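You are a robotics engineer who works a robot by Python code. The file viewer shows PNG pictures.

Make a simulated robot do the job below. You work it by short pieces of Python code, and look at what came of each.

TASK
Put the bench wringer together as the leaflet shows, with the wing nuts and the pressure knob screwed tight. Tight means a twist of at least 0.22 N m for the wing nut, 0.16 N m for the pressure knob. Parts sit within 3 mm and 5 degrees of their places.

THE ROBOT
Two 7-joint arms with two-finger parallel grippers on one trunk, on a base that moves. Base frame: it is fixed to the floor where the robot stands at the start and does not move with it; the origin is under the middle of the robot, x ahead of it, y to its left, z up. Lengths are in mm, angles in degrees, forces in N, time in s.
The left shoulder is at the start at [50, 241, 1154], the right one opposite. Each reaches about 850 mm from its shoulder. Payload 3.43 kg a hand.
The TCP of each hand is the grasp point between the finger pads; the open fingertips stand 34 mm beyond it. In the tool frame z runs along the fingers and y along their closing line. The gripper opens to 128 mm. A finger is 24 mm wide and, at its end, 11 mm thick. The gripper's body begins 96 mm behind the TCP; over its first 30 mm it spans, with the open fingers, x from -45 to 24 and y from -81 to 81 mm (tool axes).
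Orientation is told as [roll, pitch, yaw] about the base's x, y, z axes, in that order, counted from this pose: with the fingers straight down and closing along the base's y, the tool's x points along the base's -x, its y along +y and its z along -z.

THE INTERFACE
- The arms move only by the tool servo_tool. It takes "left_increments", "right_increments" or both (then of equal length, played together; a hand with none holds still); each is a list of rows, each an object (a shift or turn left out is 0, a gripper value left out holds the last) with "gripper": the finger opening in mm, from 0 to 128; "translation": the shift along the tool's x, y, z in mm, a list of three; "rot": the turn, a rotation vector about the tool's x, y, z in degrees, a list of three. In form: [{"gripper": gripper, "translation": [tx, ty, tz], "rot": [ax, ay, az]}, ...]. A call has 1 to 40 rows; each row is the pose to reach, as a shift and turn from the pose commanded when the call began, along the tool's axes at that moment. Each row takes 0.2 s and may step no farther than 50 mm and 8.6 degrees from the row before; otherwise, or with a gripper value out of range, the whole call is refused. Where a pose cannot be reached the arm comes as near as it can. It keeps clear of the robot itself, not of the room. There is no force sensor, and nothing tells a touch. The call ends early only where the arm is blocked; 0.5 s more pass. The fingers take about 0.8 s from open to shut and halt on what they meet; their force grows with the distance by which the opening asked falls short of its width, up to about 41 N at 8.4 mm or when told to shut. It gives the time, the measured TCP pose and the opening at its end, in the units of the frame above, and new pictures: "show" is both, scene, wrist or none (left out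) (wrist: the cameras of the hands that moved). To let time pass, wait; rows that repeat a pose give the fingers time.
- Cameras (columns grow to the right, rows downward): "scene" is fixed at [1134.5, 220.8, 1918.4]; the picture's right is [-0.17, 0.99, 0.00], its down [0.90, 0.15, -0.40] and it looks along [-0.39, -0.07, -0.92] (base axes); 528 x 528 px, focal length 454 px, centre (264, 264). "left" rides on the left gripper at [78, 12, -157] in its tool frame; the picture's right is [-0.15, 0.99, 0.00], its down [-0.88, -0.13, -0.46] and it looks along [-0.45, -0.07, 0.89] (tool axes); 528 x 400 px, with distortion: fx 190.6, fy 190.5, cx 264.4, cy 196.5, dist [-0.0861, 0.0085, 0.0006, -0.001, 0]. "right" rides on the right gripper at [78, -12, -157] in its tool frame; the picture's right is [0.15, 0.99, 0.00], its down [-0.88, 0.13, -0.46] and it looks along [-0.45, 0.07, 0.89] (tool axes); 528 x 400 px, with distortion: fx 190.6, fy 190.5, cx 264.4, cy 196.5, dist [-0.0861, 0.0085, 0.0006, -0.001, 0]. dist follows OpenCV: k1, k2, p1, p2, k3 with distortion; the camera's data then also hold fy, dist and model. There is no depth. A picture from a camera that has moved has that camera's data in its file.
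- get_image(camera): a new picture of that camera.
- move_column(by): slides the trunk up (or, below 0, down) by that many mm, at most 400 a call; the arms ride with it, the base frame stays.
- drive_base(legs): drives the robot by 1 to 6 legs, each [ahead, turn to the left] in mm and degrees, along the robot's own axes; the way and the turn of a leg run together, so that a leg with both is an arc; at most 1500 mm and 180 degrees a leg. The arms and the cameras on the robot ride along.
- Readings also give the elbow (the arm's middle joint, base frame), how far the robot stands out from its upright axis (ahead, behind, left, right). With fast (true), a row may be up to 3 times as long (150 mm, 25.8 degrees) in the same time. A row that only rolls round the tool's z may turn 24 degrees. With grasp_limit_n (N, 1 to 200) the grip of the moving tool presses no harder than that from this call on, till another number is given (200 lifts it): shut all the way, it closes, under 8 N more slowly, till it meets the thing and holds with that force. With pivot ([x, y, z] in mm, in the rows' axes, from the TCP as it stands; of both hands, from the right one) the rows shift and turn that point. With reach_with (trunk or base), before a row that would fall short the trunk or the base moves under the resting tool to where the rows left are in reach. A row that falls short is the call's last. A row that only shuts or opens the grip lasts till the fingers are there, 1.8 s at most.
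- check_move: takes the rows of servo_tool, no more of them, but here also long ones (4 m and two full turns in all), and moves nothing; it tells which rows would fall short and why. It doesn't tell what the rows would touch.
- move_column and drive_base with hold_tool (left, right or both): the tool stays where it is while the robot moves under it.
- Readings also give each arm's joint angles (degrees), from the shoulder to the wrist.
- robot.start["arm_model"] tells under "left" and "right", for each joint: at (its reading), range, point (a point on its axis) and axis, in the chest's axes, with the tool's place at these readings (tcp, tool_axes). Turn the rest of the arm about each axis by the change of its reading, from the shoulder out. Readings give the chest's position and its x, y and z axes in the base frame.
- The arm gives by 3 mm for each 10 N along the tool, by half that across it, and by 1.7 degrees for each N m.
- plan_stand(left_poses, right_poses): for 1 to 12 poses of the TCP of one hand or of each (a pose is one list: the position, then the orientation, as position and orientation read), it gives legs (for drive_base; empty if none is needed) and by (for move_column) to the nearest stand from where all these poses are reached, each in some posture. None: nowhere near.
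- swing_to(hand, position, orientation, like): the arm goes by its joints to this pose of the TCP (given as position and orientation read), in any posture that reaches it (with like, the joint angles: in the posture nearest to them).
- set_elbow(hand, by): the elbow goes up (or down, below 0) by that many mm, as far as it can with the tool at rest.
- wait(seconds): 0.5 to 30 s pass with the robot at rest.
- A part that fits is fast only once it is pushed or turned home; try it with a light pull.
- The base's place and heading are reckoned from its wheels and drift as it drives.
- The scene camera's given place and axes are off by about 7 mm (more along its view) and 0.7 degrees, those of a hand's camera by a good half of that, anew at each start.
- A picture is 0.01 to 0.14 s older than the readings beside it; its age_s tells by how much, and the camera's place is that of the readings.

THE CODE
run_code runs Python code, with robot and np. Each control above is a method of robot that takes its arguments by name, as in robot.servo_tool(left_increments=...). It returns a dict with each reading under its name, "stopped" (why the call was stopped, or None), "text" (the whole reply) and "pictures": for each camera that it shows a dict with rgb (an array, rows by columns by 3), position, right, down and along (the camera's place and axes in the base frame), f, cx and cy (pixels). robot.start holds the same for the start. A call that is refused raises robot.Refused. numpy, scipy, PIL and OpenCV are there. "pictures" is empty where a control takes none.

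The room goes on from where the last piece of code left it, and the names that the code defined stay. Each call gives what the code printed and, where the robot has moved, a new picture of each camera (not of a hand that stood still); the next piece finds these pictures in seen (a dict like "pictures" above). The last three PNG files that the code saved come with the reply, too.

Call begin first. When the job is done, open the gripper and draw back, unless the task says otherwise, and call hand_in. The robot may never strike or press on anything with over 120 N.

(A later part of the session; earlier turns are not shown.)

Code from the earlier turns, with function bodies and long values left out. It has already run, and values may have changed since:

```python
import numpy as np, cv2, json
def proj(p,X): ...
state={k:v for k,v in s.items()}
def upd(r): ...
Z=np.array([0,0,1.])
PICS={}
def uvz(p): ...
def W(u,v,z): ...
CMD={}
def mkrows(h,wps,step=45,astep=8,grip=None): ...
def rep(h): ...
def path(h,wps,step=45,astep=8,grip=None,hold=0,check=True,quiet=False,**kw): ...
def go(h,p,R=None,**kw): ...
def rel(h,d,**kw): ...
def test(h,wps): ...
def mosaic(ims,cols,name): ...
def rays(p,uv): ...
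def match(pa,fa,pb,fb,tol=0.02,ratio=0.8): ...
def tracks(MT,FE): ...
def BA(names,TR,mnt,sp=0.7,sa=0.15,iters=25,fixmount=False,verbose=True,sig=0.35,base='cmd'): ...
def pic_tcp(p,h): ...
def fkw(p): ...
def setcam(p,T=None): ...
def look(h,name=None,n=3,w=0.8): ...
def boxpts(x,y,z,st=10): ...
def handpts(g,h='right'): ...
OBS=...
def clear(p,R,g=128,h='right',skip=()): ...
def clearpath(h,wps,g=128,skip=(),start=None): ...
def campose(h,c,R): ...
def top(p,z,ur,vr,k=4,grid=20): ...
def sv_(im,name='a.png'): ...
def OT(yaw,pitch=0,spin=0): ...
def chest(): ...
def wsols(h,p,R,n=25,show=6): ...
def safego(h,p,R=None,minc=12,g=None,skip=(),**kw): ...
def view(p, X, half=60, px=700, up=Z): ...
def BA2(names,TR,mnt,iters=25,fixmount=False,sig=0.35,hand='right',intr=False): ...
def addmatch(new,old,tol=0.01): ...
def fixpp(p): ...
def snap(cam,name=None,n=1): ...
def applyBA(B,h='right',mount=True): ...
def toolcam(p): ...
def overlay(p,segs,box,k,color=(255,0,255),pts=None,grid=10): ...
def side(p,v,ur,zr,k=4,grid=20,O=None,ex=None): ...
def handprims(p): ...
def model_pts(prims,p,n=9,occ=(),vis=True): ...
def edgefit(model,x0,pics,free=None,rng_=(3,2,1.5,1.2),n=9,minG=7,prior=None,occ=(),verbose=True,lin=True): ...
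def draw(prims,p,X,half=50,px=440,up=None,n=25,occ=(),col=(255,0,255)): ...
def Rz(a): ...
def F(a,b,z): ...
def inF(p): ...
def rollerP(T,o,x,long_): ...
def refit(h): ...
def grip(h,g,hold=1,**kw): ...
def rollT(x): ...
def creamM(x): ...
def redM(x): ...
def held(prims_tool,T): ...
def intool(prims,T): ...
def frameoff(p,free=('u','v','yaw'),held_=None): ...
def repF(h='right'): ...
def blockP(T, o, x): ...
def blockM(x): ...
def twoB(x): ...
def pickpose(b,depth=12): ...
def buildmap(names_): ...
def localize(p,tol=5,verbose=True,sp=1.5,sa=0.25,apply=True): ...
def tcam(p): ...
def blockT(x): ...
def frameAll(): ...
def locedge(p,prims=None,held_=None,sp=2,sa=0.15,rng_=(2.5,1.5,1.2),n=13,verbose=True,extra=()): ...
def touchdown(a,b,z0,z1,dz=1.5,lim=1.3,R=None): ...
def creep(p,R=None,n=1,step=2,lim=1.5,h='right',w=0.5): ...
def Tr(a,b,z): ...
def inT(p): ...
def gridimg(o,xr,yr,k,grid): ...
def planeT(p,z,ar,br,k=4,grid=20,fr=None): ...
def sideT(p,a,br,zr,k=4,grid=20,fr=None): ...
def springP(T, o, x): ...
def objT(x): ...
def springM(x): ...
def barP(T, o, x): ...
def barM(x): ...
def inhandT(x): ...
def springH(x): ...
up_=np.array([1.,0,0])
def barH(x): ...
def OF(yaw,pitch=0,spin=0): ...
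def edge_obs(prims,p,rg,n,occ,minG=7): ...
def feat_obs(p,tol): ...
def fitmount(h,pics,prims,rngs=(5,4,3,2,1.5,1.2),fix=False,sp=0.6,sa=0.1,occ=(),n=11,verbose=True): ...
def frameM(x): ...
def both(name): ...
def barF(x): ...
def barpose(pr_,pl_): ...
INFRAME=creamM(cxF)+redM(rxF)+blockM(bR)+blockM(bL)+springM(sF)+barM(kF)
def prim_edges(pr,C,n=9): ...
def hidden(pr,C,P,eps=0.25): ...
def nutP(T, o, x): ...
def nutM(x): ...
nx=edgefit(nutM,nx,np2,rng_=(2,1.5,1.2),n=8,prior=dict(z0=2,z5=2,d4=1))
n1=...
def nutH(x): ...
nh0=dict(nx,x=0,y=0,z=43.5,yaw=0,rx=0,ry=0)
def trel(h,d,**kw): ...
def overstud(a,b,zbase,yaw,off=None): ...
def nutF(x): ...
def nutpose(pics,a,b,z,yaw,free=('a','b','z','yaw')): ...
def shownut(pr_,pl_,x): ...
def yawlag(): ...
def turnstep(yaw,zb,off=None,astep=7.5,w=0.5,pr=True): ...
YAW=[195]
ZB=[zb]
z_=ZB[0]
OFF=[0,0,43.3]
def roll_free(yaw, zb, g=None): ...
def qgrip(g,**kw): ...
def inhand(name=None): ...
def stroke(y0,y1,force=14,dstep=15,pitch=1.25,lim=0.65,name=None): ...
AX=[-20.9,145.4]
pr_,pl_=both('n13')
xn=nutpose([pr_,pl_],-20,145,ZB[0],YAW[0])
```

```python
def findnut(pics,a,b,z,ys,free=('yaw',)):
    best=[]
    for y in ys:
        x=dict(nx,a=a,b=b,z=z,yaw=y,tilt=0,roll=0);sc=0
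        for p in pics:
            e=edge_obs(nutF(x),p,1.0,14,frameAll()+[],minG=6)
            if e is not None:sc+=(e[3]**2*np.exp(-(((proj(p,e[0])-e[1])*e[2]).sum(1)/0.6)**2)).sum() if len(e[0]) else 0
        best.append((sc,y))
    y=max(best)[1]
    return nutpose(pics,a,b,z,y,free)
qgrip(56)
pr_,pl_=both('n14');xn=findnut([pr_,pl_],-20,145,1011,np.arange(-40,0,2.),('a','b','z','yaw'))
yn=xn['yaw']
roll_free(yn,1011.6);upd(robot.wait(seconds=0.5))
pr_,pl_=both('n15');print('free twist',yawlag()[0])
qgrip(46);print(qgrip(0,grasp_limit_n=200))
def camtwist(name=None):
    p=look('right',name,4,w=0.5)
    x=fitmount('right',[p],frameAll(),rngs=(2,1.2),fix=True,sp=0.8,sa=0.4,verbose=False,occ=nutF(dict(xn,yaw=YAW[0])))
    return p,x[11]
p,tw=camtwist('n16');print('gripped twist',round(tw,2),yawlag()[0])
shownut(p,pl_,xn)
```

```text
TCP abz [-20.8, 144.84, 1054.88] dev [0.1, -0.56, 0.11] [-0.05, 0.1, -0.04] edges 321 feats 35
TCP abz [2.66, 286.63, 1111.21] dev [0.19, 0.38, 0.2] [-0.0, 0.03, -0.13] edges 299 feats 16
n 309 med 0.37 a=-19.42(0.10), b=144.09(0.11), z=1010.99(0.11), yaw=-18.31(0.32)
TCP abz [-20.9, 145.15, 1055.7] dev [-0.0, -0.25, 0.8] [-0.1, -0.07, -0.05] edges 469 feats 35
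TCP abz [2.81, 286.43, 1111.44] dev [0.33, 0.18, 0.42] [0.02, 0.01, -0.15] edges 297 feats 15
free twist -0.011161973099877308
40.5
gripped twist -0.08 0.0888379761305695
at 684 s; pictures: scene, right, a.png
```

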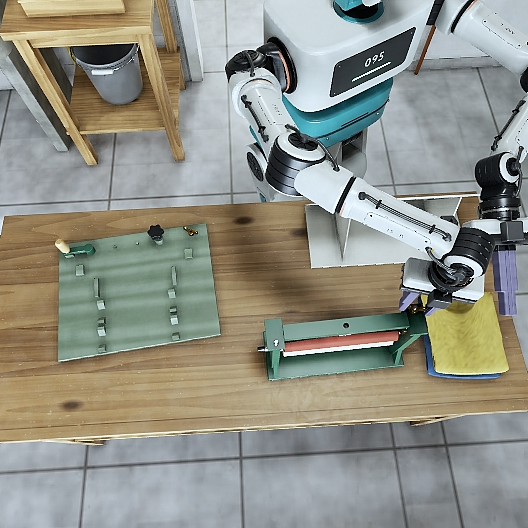

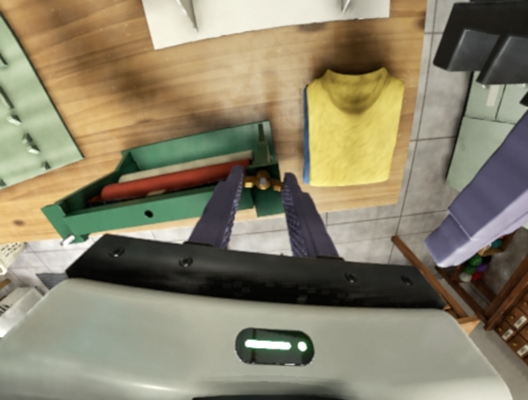

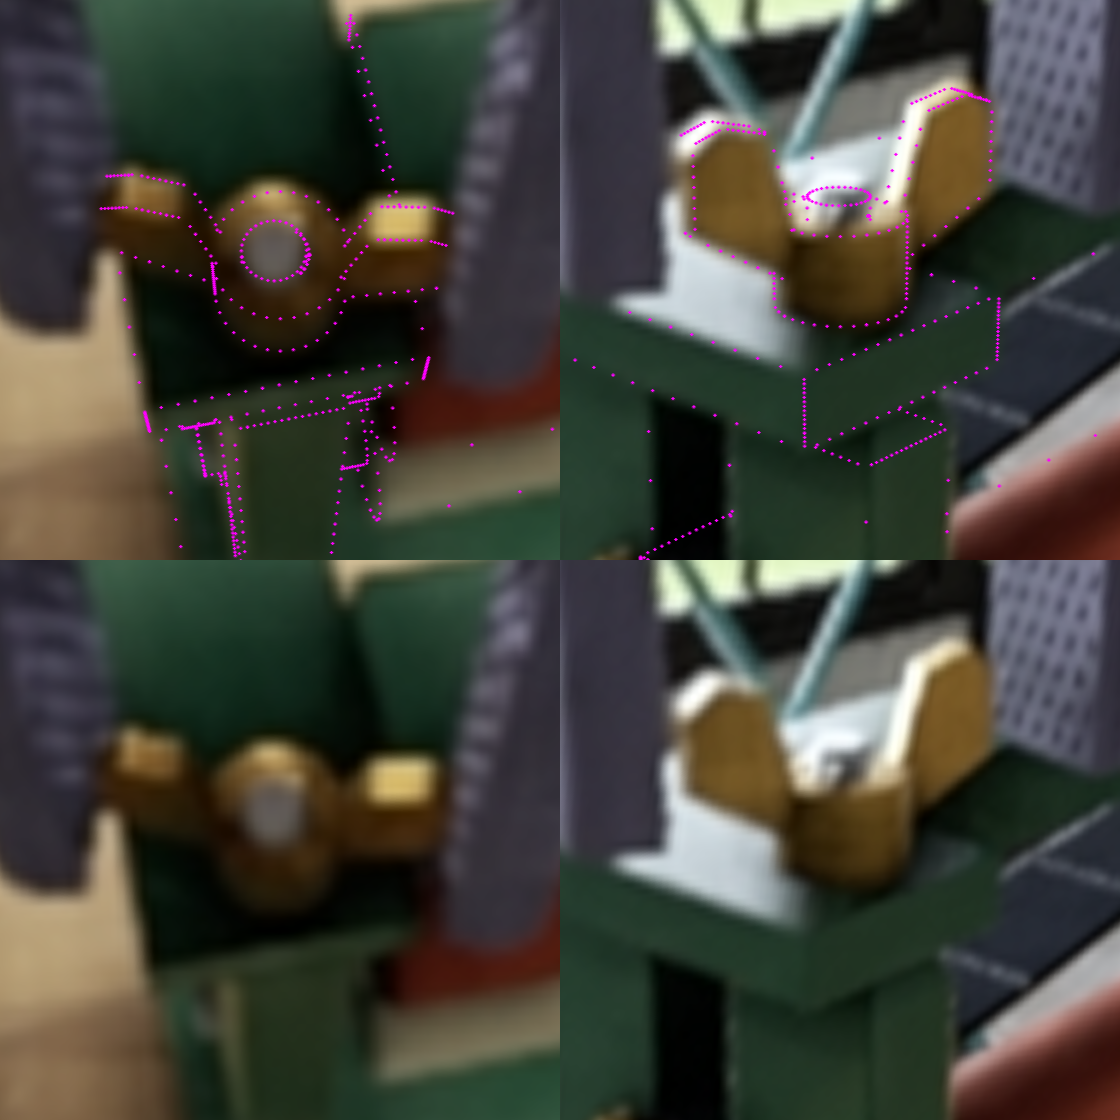

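```python
def nutyaw_inhand(p):
    best=[];q=tcam(p)
    for y in np.arange(-6,22,2.):
        e=edge_obs(nutH(dict(nh0,z=44,yaw=y)),q,1.2,14,(),minG=6)
        best.append(((e[3]**2*np.exp(-(((proj(q,e[0])-e[1])*e[2]).sum(1)/0.7)**2)).sum(),y))
    x=edgefit(nutH,dict(nh0,z=44,yaw=max(best)[1]),[q],free=['x','y','yaw'],rng_=(2,1.5,1),n=12,verbose=False);return x['yaw']
hist=[]
for i in range(10):
    yl,l=turnstep(YAW[0]-2,ZB[0],OFF,pr=False);p,tw=camtwist('n17');ny=nutyaw_inhand(p)
    print(f"hand {YAW[0]:.1f} twist read {yl:.2f} cam {tw:.2f}  nut in hand {ny:.1f} -> nut {YAW[0]+tw+ny:.1f} grip {state['right_gripper_width']} j7 {state['right_joint angles'][6]} lag",l)
    if (yl+tw)/2>0.85 or ny>9:break
sv_(draw([],p,F(-20,145,1020),35,700))
```

```text
hand -20.3 twist read 0.29 cam 0.07  nut in hand 2.8 -> nut -17.5 grip 40.5 j7 76.2 lag [ 0.9  0.4 -0.3]
hand -22.3 twist read 0.49 cam 0.19  nut in hand 0.4 -> nut -21.8 grip 40.5 j7 78.1 lag [ 0.9  0.4 -0.3]
hand -24.3 twist read 0.29 cam 0.12  nut in hand 0.5 -> nut -23.7 grip 40.5 j7 80.1 lag [ 1.   0.5 -0.3]
hand -26.3 twist read 0.39 cam 0.24  nut in hand 0.4 -> nut -25.7 grip 40.5 j7 82.0 lag [ 1.   0.5 -0.3]
hand -28.3 twist read 0.29 cam 0.14  nut in hand 0.9 -> nut -27.3 grip 40.5 j7 84.1 lag [ 1.   0.5 -0.3]
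hand -30.3 twist read 0.39 cam 0.16  nut in hand -0.2 -> nut -30.4 grip 40.5 j7 86.0 lag [ 1.   0.6 -0.3]
hand -32.3 twist read 0.09 cam 0.04  nut in hand 0.5 -> nut -31.8 grip 40.5 j7 88.2 lag [ 1.   0.6 -0.3]
hand -34.3 twist read 0.29 cam 0.20  nut in hand 0.4 -> nut -33.7 grip 40.5 j7 90.0 lag [ 0.6  1.7 -0.2]
hand -36.3 twist read 0.29 cam 0.11  nut in hand 1.2 -> nut -35.0 grip 40.5 j7 92.0 lag [ 0.7  1.6 -0.2]
hand -38.3 twist read 0.39 cam 0.30  nut in hand 1.1 -> nut -36.9 grip 40.5 j7 93.6 lag [ 0.7  1.6 -0.2]
at 699 s; pictures: scene, right, a.png
```

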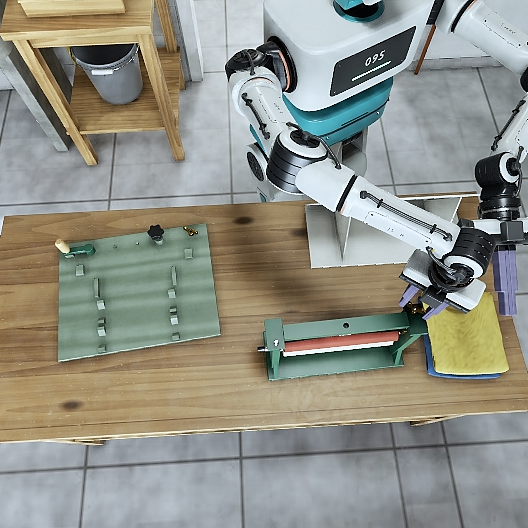

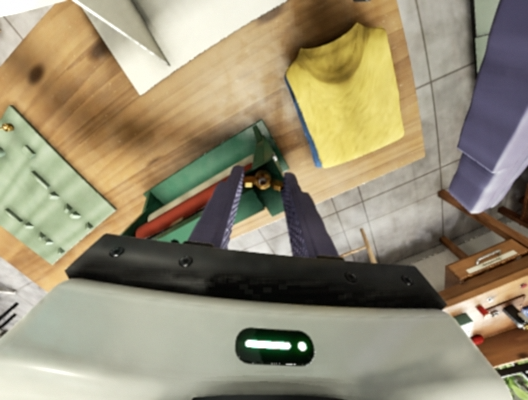

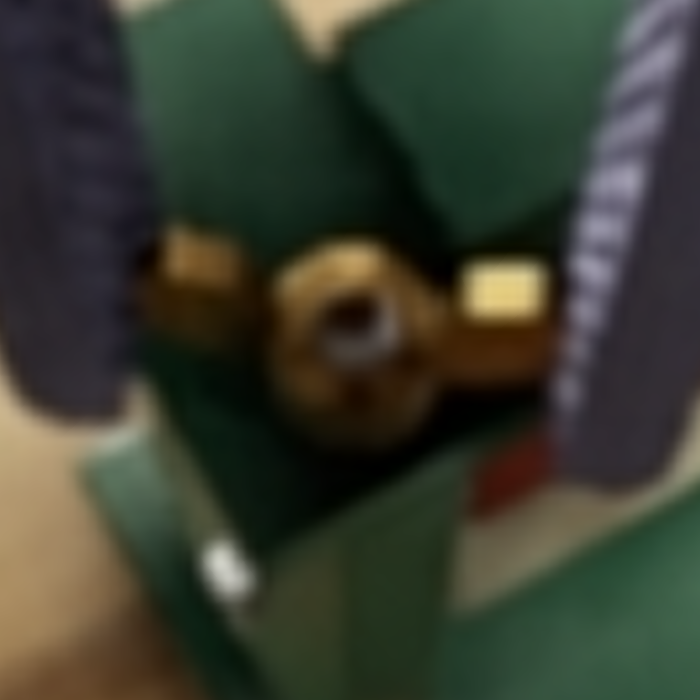

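```python
def tighten(n,dy,stop,model_yaw=nutyaw_inhand,slip=8):
    for i in range(n):
        yl,l=turnstep(YAW[0]-dy,ZB[0]-dy/360*1.25,OFF,pr=False);p,tw=camtwist('tq');ny=model_yaw(p)
        print(f"hand {YAW[0]:.1f} twist read {yl:.2f} cam {tw:.2f}  part in hand {ny:.1f} -> part {YAW[0]+tw+ny:.1f} grip {state['right_gripper_width']} j7 {state['right_joint angles'][6]} lag",l)
        if (yl+tw)/2>stop or ny>slip:break
    return p
p=tighten(14,4,0.8)
sv_(draw([],p,F(-20,145,1020),35,700))
```

```text
hand -42.3 twist read 0.29 cam 0.09  part in hand 1.1 -> part -41.1 grip 40.5 j7 97.8 lag [ 0.7  1.7 -0.2]
hand -46.3 twist read 0.39 cam 0.19  part in hand 1.3 -> part -44.8 grip 40.5 j7 101.5 lag [ 0.8  1.8 -0.3]
hand -50.3 twist read 0.19 cam 0.07  part in hand 0.8 -> part -49.4 grip 40.5 j7 105.8 lag [ 0.8  1.8 -0.3]
hand -54.3 twist read 0.19 cam 0.09  part in hand 0.9 -> part -53.3 grip 40.5 j7 109.7 lag [ 0.9  1.9 -0.2]
hand -58.3 twist read 0.39 cam 0.18  part in hand 1.2 -> part -56.9 grip 40.5 j7 113.5 lag [ 1.   2.  -0.2]
hand -62.3 twist read 0.49 cam 0.35  part in hand 1.1 -> part -60.9 grip 40.5 j7 117.3 lag [ 1.1  1.9 -0.2]
hand -66.3 twist read 0.39 cam 0.14  part in hand 1.3 -> part -64.8 grip 40.5 j7 120.9 lag [ 1.2  2.  -0.2]
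hand -70.3 twist read 0.59 cam 0.39  part in hand 1.5 -> part -68.4 grip 40.5 j7 124.6 lag [ 1.2  2.  -0.2]
hand -74.3 twist read 0.49 cam 0.21  part in hand 1.7 -> part -72.4 grip 40.5 j7 128.6 lag [ 1.2  0.  -1. ]
hand -78.3 twist read 0.39 cam 0.12  part in hand 1.9 -> part -76.3 grip 40.5 j7 133.0 lag [ 1.1  0.2 -1.1]
hand -82.3 twist read 0.69 cam 0.54  part in hand 2.0 -> part -79.8 grip 40.5 j7 136.6 lag [ 1.2  0.1 -1. ]
hand -86.3 twist read 0.79 cam 0.53  part in hand 2.1 -> part -83.7 grip 40.5 j7 140.6 lag [ 1.2  0.2 -1. ]
hand -90.3 twist read 0.29 cam 0.16  part in hand 2.3 -> part -87.9 grip 40.5 j7 145.0 lag [ 1.3  0.1 -1. ]
hand -94.3 twist read 0.19 cam 0.15  part in hand 2.4 -> part -91.8 grip 40.5 j7 149.0 lag [ 1.4  0.1 -1. ]
at 720 s; pictures: scene, right, a.png
```

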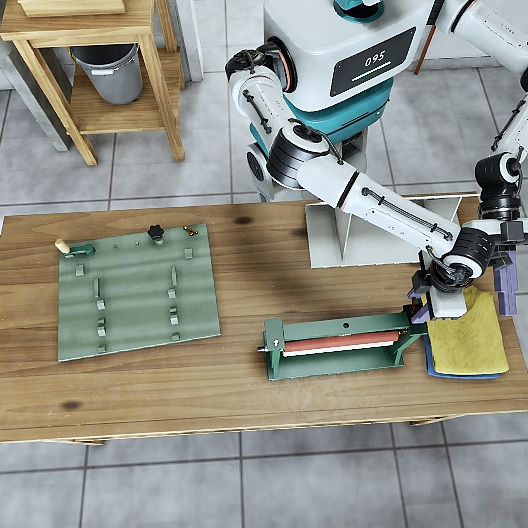

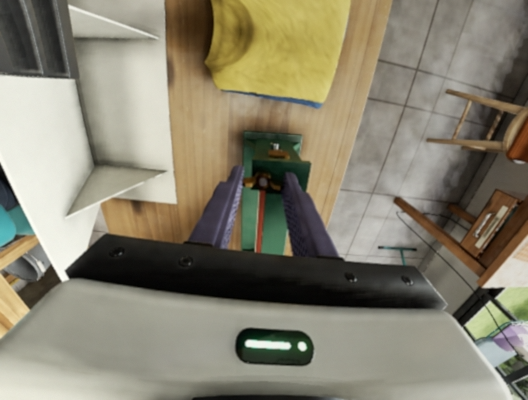

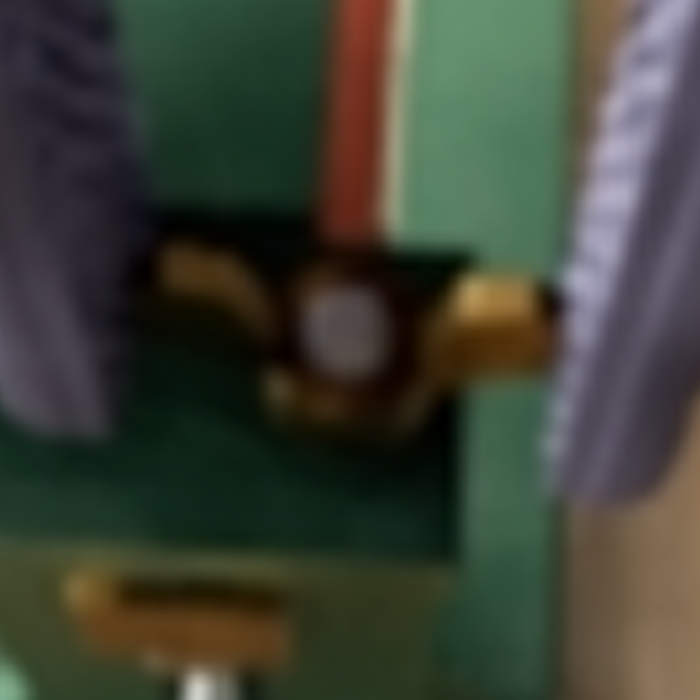

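```python
qgrip(56);p,tw=camtwist('n18');print('released twist',round(tw,2),round(yawlag()[0],2))
roll_free(-91.8+180,1011.3);p,tw=camtwist('n18');print('free twist',round(tw,2),round(yawlag()[0],2),'nut',nutyaw_inhand(p))
qgrip(46);print(qgrip(0));p,tw=camtwist('n18');print('gripped twist',round(tw,2),round(yawlag()[0],2))
p=tighten(16,4,0.9)
sv_(draw([],p,F(-20,145,1020),35,700))
```

```text
released twist 0.08 0.09
free twist -0.05 -0.02 nut 0.28852380860995913
40.5
gripped twist -0.07 -0.02
hand 84.2 twist read 0.78 cam 0.59  part in hand 0.8 -> part 85.6 grip 40.5 j7 -27.2 lag [ 0.8  0.7 -1.6]
hand 80.2 twist read 0.68 cam 0.39  part in hand 3.0 -> part 83.6 grip 40.5 j7 -23.2 lag [ 0.9  0.9 -0.5]
hand 76.2 twist read 0.98 cam 0.66  part in hand 3.9 -> part 80.7 grip 40.5 j7 -19.3 lag [ 0.9  0.6 -0.5]
hand 72.2 twist read 0.38 cam 0.29  part in hand 4.3 -> part 76.8 grip 40.5 j7 -14.9 lag [ 1.   0.7 -0.4]
hand 68.2 twist read 0.48 cam 0.35  part in hand 7.3 -> part 75.9 grip 40.8 j7 -11.1 lag [ 1.3  0.  -1.7]
hand 64.2 twist read 0.48 cam 0.24  part in hand 10.7 -> part 75.1 grip 40.6 j7 -7.1 lag [ 1.2 -0.1 -1.8]
at 737 s; pictures: scene, right, a.png
```

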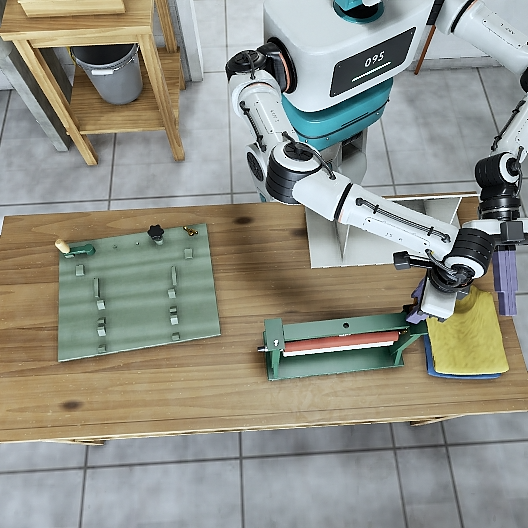

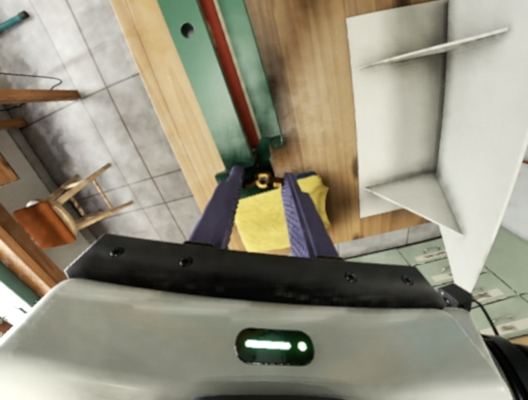

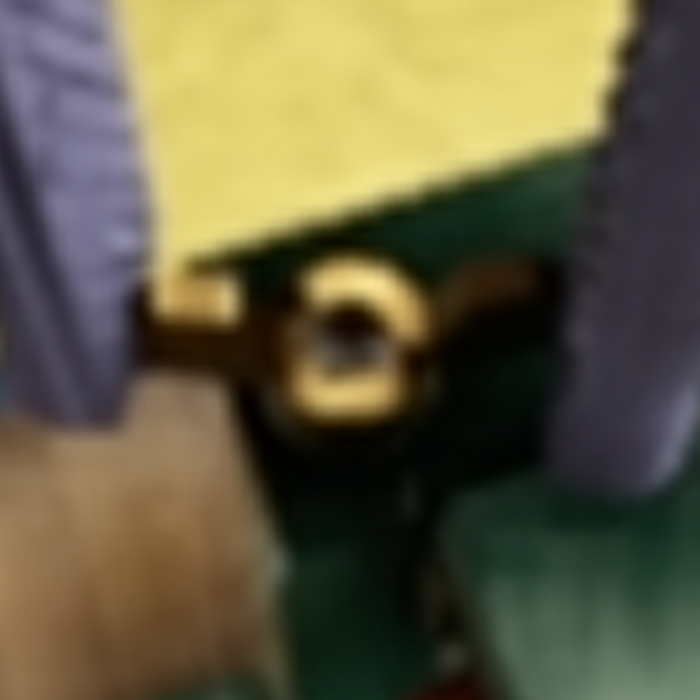

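```python
qgrip(58)
go('right',CMD['right'][0]+55*Z,step=10)
pr_=look('right','n19',4);pl_=look('left','n19l',4)
HELD=[]
fitmount('right',[pr_],frameAll(),rngs=(2.5,1.5,1.2),fix=True);fitmount('left',[pl_],frameAll(),rngs=(2.5,1.5,1.2),fix=True)
xn=findnut([pr_,pl_],-20,145,1011,np.arange(60,90,2.),('a','b','z','yaw'))
nutL=nutpose([pr_,pl_],-20,145,1011,xn['yaw'],('a','b','z','yaw','tilt','roll'))
shownut(pr_,pl_,xn)
pN1=W(n1['u'],n1['v'],n1['z']+43.5)
for yw in(0,180):
    print(yw);o=wsols('right',pN1,OT(n1['yaw']+yw),n=30,show=6)
```

```text
right uvz [ 884.5  294.7 1108.9] ori [-0.2 -0.1 80.4] err [-0.4  0.6 -0.6] [ 0.1 -0.2 -0. ] grip 58.4 j [112, 17, -107, 48, 112, -96, -9]
TCP abz [-21.49, 144.25, 1109.64] dev [-0.59, -1.15, 0.12] [0.12, -0.15, -0.01] edges 395 feats 31
TCP abz [2.51, 286.54, 1111.26] dev [0.03, 0.3, 0.24] [-0.0, 0.03, -0.11] edges 341 feats 16
n 274 med 0.38 a=-19.69(0.11), b=143.78(0.09), z=1010.86(0.09), yaw=75.40(0.30)
n 276 med 0.32 a=-19.06(0.15), b=144.75(0.23), z=1011.23(0.10), yaw=75.11(0.27), tilt=-1.27(0.40), roll=-2.94(0.63)
0
6 [137, 37, 117, 138, 107, 25, 57] elbow [ 673. -118. 1363.]
6 [-58, 23, 61, 138, 59, -101, 37] elbow [ 291. -252. 1041.]
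6 [-10, 133, -74, 138, 24, -6, 129] elbow [ 578. -214. 1389.]
6 [-55, 21, 61, 138, 57, -104, 35] elbow [ 292. -241. 1024.]
6 [1, 131, -79, 138, 61, -11, 89] elbow [ 547. -238. 1385.]
6 [-54, 20, 61, 138, 57, -106, 34] elbow [ 293. -237. 1019.]
180
7 [55, 0, 104, 137, 124, 107, -85] elbow [ 661.   79. 1013.]
7 [64, 3, 108, 137, 119, 98, -91] elbow [ 690.   78. 1056.]
7 [69, 5, 110, 137, 117, 93, -93] elbow [ 702.   75. 1080.]
7 [93, 15, 117, 137, 110, 69, -104] elbow [ 736.   32. 1200.]
7 [93, 15, 117, 137, 110, 69, -104] elbow [ 736.   31. 1202.]
7 [134, 36, 118, 137, 106, 27, -121] elbow [ 681. -108. 1358.]
at 742 s; pictures: scene, right, a.png
```

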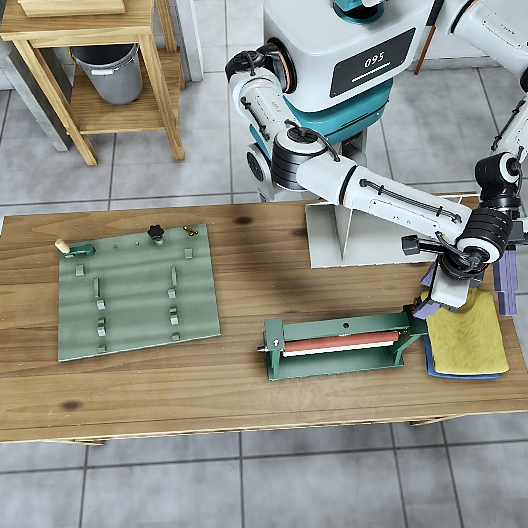

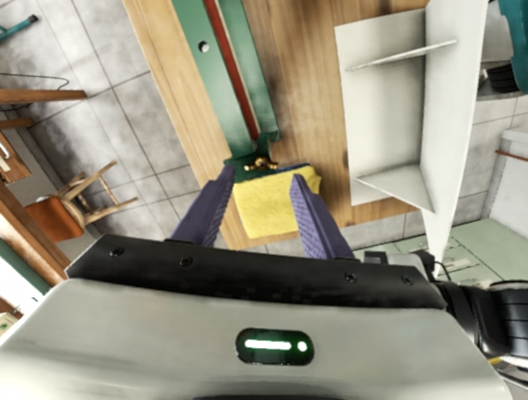

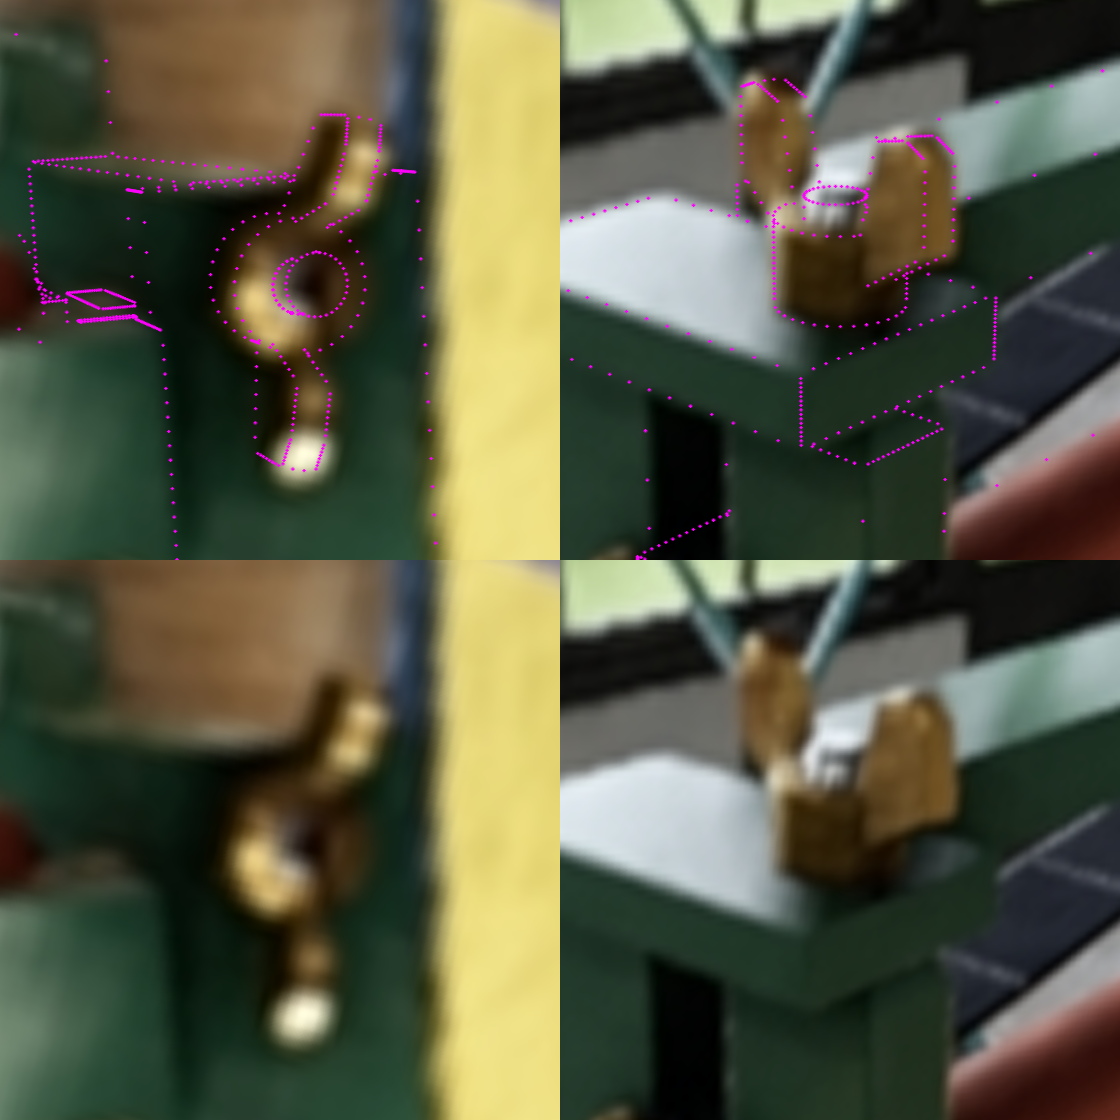

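```python
nutL=dict(nx,a=-20,b=145,z=1011,yaw=75.3,tilt=0,roll=0);INFRAME=INFRAME+nutF(nutL)
OBS['nutL']=((863,910),(282,306),(1000,1038));del OBS['nut2']
path('right',[(F(-20,100,1125),OF(50)),(F(-20,-200,1120),OF(20)),(W(760,-260,980),OT(-10))],step=40)
R1=OT(n1['yaw'])
for wp in ([(W(680,-250,900),R1),(pN1+W(30,-30,40),R1),(pN1+25*Z,R1),(pN1,R1)],[(W(720,-150,900),R1),(pN1+W(50,0,40),R1),(pN1+25*Z,R1),(pN1,R1)]):
    rows,_,_=mkrows('right',wp,25,8);print(robot.check_move(right_increments=rows)['text'])
rows,_,_=mkrows('right',[(W(680,-300,960),OT(0)),(W(593,-290,930),OT(0)),(W(593,-290,880),OT(0))],25,8);print(robot.check_move(right_increments=rows)['text'])
```

```text
right uvz [ 760.9 -261.1  981.4] ori [ 0.  -0.2  2.8] err [ 0.9 -1.1  1.4] [ 0.  -0.2  0.1] grip 58.4 j [115, 116, -101, 104, 82, -104, 26]
every row is in reach
every row is in reach
every row is in reach
at 746 s; pictures: scene, right
```

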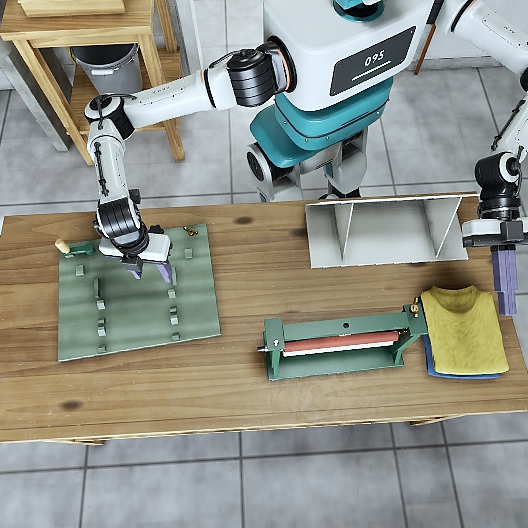

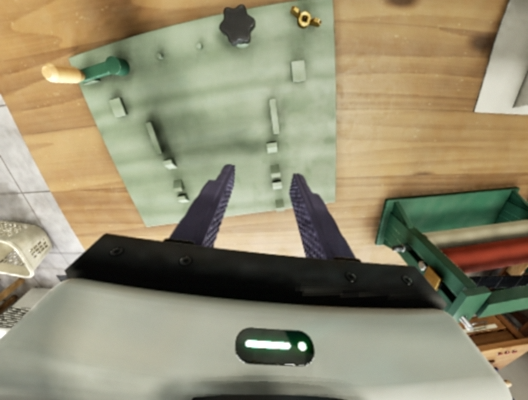

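```python
p=look('right','n20');localize(p)
mosaic([top(PICS[n],865,(560,630),(-325,-255),7,10) for n in('n20','t12','t5','c0')]+[draw([],PICS[n],W(594,-289,845),40,490) for n in('c5','c6','n4','n6')],4,'a.png')
mosaic([side(PICS['c6'],-289,(555,635),(800,880),8,10),side(PICS['n6'],-289,(555,635),(800,880),8,10)],2,'b.png')
```

```text
loc n 51 inl 31 d uvz [-0.09, -0.79, 1.37] rot [-0.01, -0.15, 0.16] | read [0.5, -0.9, 1.5] [-0.1, -0.1, 0.1]
at 746 s; pictures: scene, a.png, b.png
```

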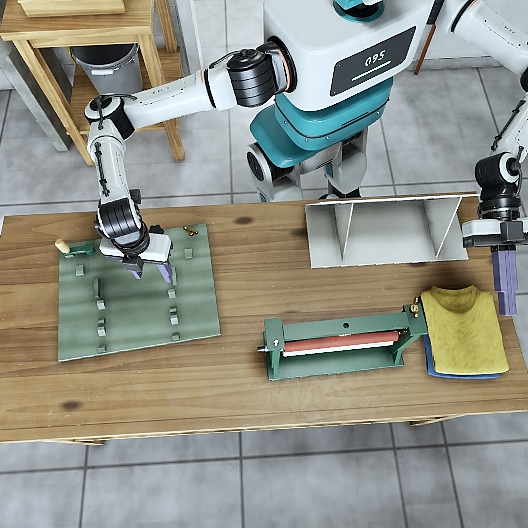

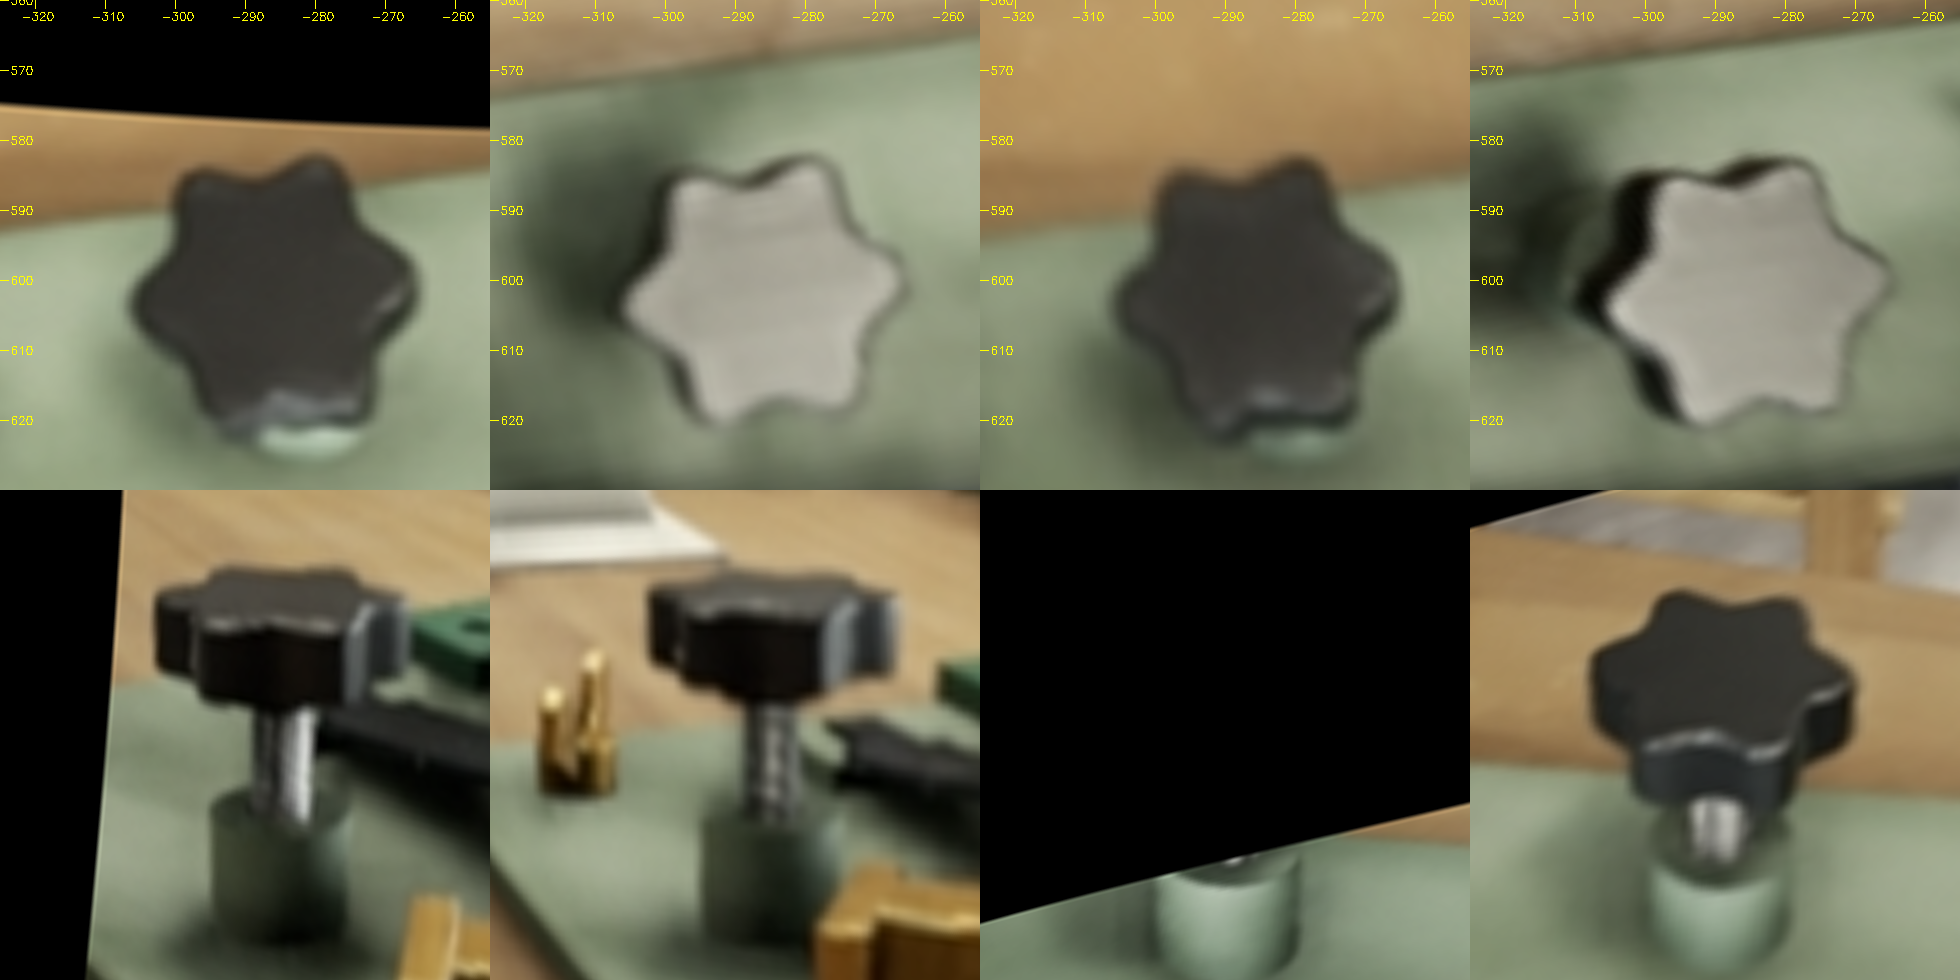

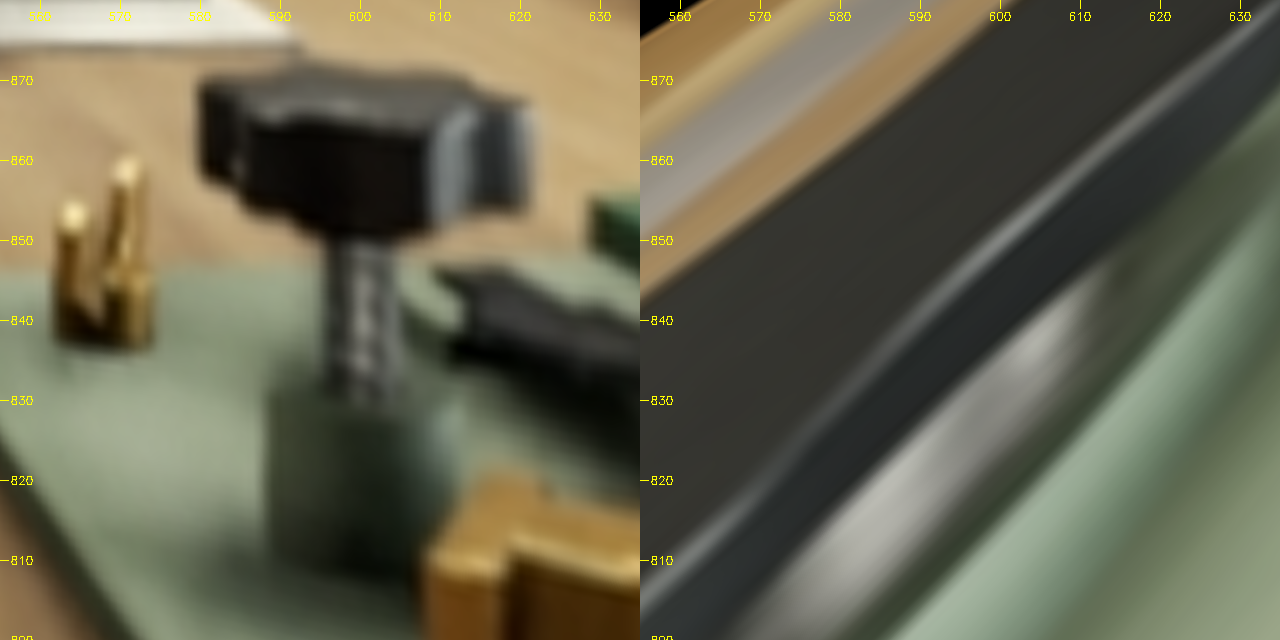

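```python
OBS['knob']=((579,624),(-308,-263),(800,870))
wp=[(W(720,-190,905),R1),(pN1+W(50,0,35),R1),(pN1+22*Z,R1)]
print(clearpath('right',wp+[(pN1,R1)],56,skip=('nut1','tray')))
for w in wp:go('right',*w,step=20,grip=56)
print(uvz(state['right_elbow']))
p=look('right','n21',4)
x_=edgefit(nutH,dict(nh0,z=65.5),[tcam(p)],free=['x','y','yaw'],rng_=(3,2,1.5,1),n=12)
sv_(np.hstack([draw(nutH(x_),tcam(p),[0,0,50],35,700,n=14,up=up_),draw([],tcam(p),[0,0,50],35,700,up=up_)]))
```

```text
[(69, 'table'), (21, 'knob'), (21, 'knob'), (15, 'knob')]
right uvz [ 720.9 -189.2  905.6] ori [  0.1  -0.1 -10.9] err [0.9 0.8 0.6] [ 0.1 -0.1  0. ] grip 55.6 j [107, 119, -111, 120, 80, -89, 55]
right uvz [ 632.3 -200.5  887.9] ori [  0.2  -0.1 -10.8] err [-0.8  0.4  0.1] [ 0.2 -0.1  0.1] grip 55.6 j [103, 137, -111, 133, 75, -87, 50]
right uvz [ 582.  -201.4  875.5] ori [  0.2  -0.1 -10.8] err [-1.2 -0.5  0.7] [ 0.2 -0.1  0.1] grip 55.6 j [91, 144, -113, 139, 72, -76, 49]
[ 312.4 -306.4 1187.9]
n 176 med 0.16 x=0.51(0.08), y=0.68(0.08), yaw=-1.00(0.37)
at 751 s; pictures: scene, right, a.png
```

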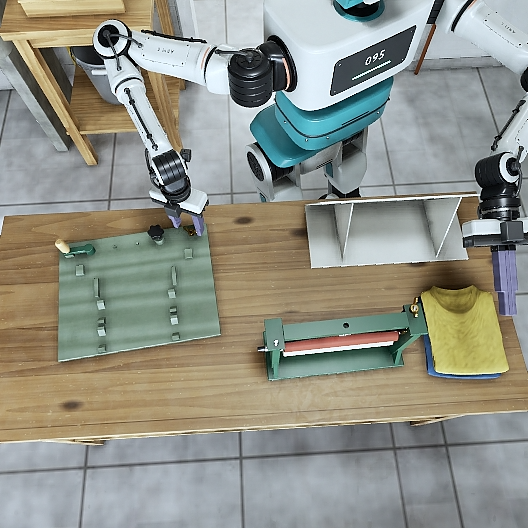

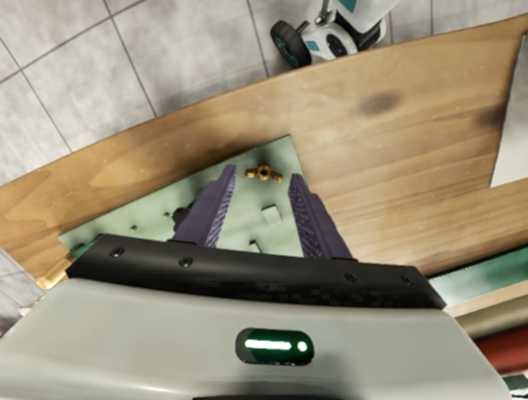

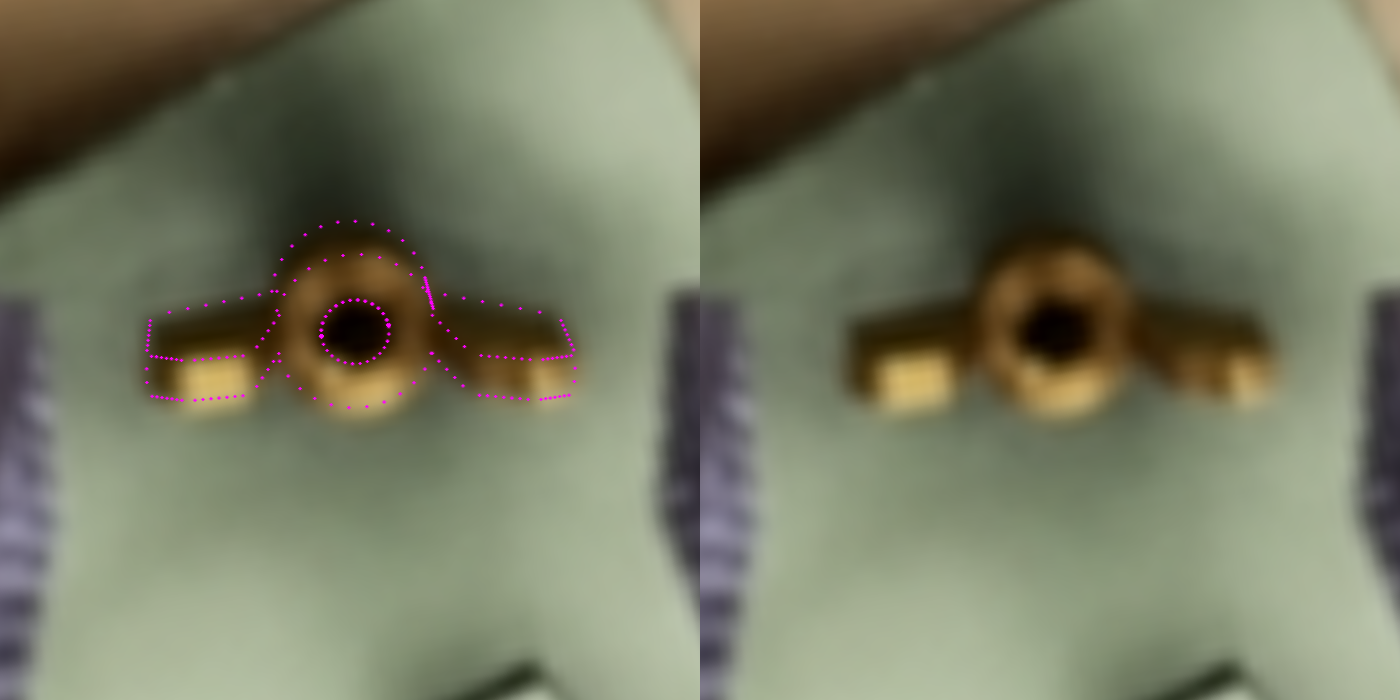

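```python
go('right',pN1+R1@[0,0.4,0.5],R1,step=6)
p=look('right','n22',4);x_=edgefit(nutH,nh0,[tcam(p)],free=['x','y','yaw'],rng_=(2,1.5,1),n=12)
grip('right',46)
grip('right',0,grasp_limit_n=7)
grip('right',0,grasp_limit_n=25)
rel('right',12*Z,step=4,quiet=True);rel('right',W(50,0,25),step=15,quiet=True)
p=look('right','n23',5);rep('right')
nh=edgefit(nutH,nh0,[tcam(p)],free=['x','y','yaw'],rng_=(2,1.5,1),n=12)
sv_(np.hstack([draw(nutH(nh),tcam(p),[0,0,30],35,700,n=14,up=up_),draw([],tcam(p),[0,0,30],35,700,up=up_)]))
```

```text
right uvz [ 582.9 -200.1  850.5] ori [  0.1   0.  -10.8] err [-0.4  0.4 -1.8] [ 0.1 -0.   0.1] grip 55.6 j [85, 139, -118, 137, 69, -66, 53]
n 176 med 0.21 x=0.27(0.08), y=0.10(0.08), yaw=-0.76(0.31)
right uvz [ 582.8 -200.3  850.4] ori [  0.1   0.  -10.8] err [-0.5  0.2 -1.9] [ 0.1 -0.   0.1] grip 45.7 j [85, 139, -118, 137, 69, -66, 53]
right uvz [ 582.8 -200.3  850.4] ori [  0.1   0.  -10.8] err [-0.5  0.2 -1.9] [ 0.1 -0.   0.1] grip 41.6 j [85, 139, -118, 137, 69, -66, 53]
right uvz [ 582.8 -200.3  850.4] ori [  0.1   0.  -10.8] err [-0.5  0.2 -1.9] [ 0.1 -0.   0.1] grip 41.4 j [85, 139, -118, 137, 69, -66, 53]
right uvz [ 634.9 -200.3  889.3] ori [  0.1   0.  -10.8] err [1.6 0.2 0. ] [ 0.1 -0.   0.1] grip 41.4 j [79, 131, -103, 133, 80, -69, 55]
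n 167 med 0.23 x=0.29(0.07), y=0.10(0.10), yaw=-0.40(0.35)
at 760 s; pictures: scene, right, a.png
```

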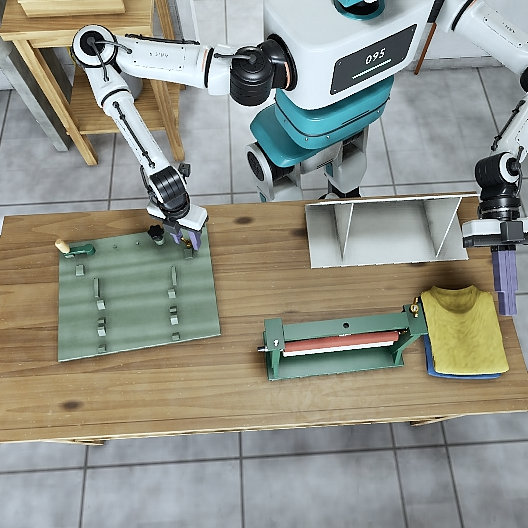

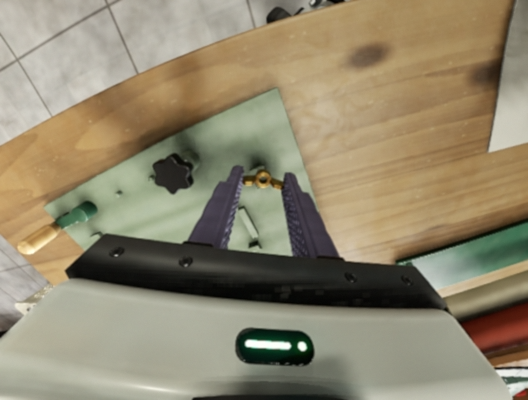

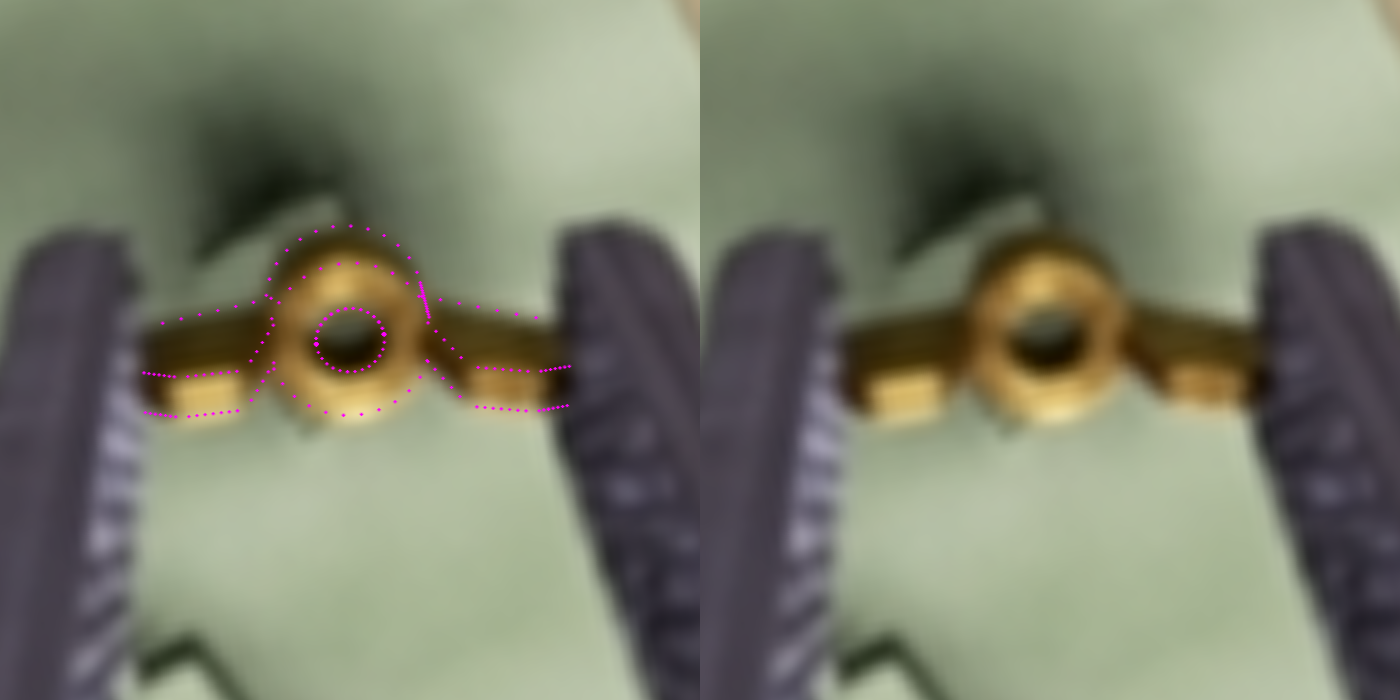

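```python
nh=dict(nh,y=0,yaw=0,z=43.3);HELD=nutH(nh)
lp,lR=campose('left',F(-170,110,1108),OF(-20,-70))
print(inF(lp),clearpath('left',[(lp,lR)],0),test('left',[(lp,lR)]))
safego('left',lp,lR,step=30);print(uvz(state['left_elbow']))
wp=[(W(760,-220,960),OT(20)),(W(850,-150,1100),OF(90)),overstud(20,-145,1060,180)]
print(test('right',wp+[overstud(20,-145,1030,180)]))
path('right',wp,step=35)
go('right',*overstud(20,-145,1030,180),step=6)
pr_,pl_=both('n24');xn=nutpose([pr_,pl_],20,-145,1030,180)
shownut(pr_,pl_,xn)
```

```text
[ -12.5   42.2 1127. ] [(15, 'lf2')] every row is in reach
left uvz [ 899.8  191.5 1127.8] ori [ -0.2 -70.2  -3.9] err [ 0.1 -0.3  0.8] [-0.1 -0.2 -0.3] grip 0.1 j [88, -8, -86, 75, 30, -44, 63]
[ 499.5  488.4 1193.6]
right hand would fall short: row 8, 9, 10 (row 8: joint 2, 7 at its end (1 is at the shoulder); short by 6.0 mm and 42.0 degrees; another posture of the arm reaches the last pose; with reach_with the robot looks for a place from which the rows are in reach)
Traceback (most recent call last):
  File "code103", line 8, in <module>
    path('right',wp,step=35)
    ~~~~^^^^^^^^^^^^^^^^^^^^
  File "code12", line 32, in path
    if 'every row is in reach' not in t: raise Short(t)
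                                         ^^^^^^^^^^^^^^
Short: right hand would fall short: row 25, 26, 27, 28 (row 25: joint 2, 7 at its end (1 is at the shoulder); short by 3.0 mm and 42.0 degrees; another posture of the arm reaches the last pose; with reach_with the robot looks for a place from which the rows are in reach)
at 763 s; pictures: scene, left
```

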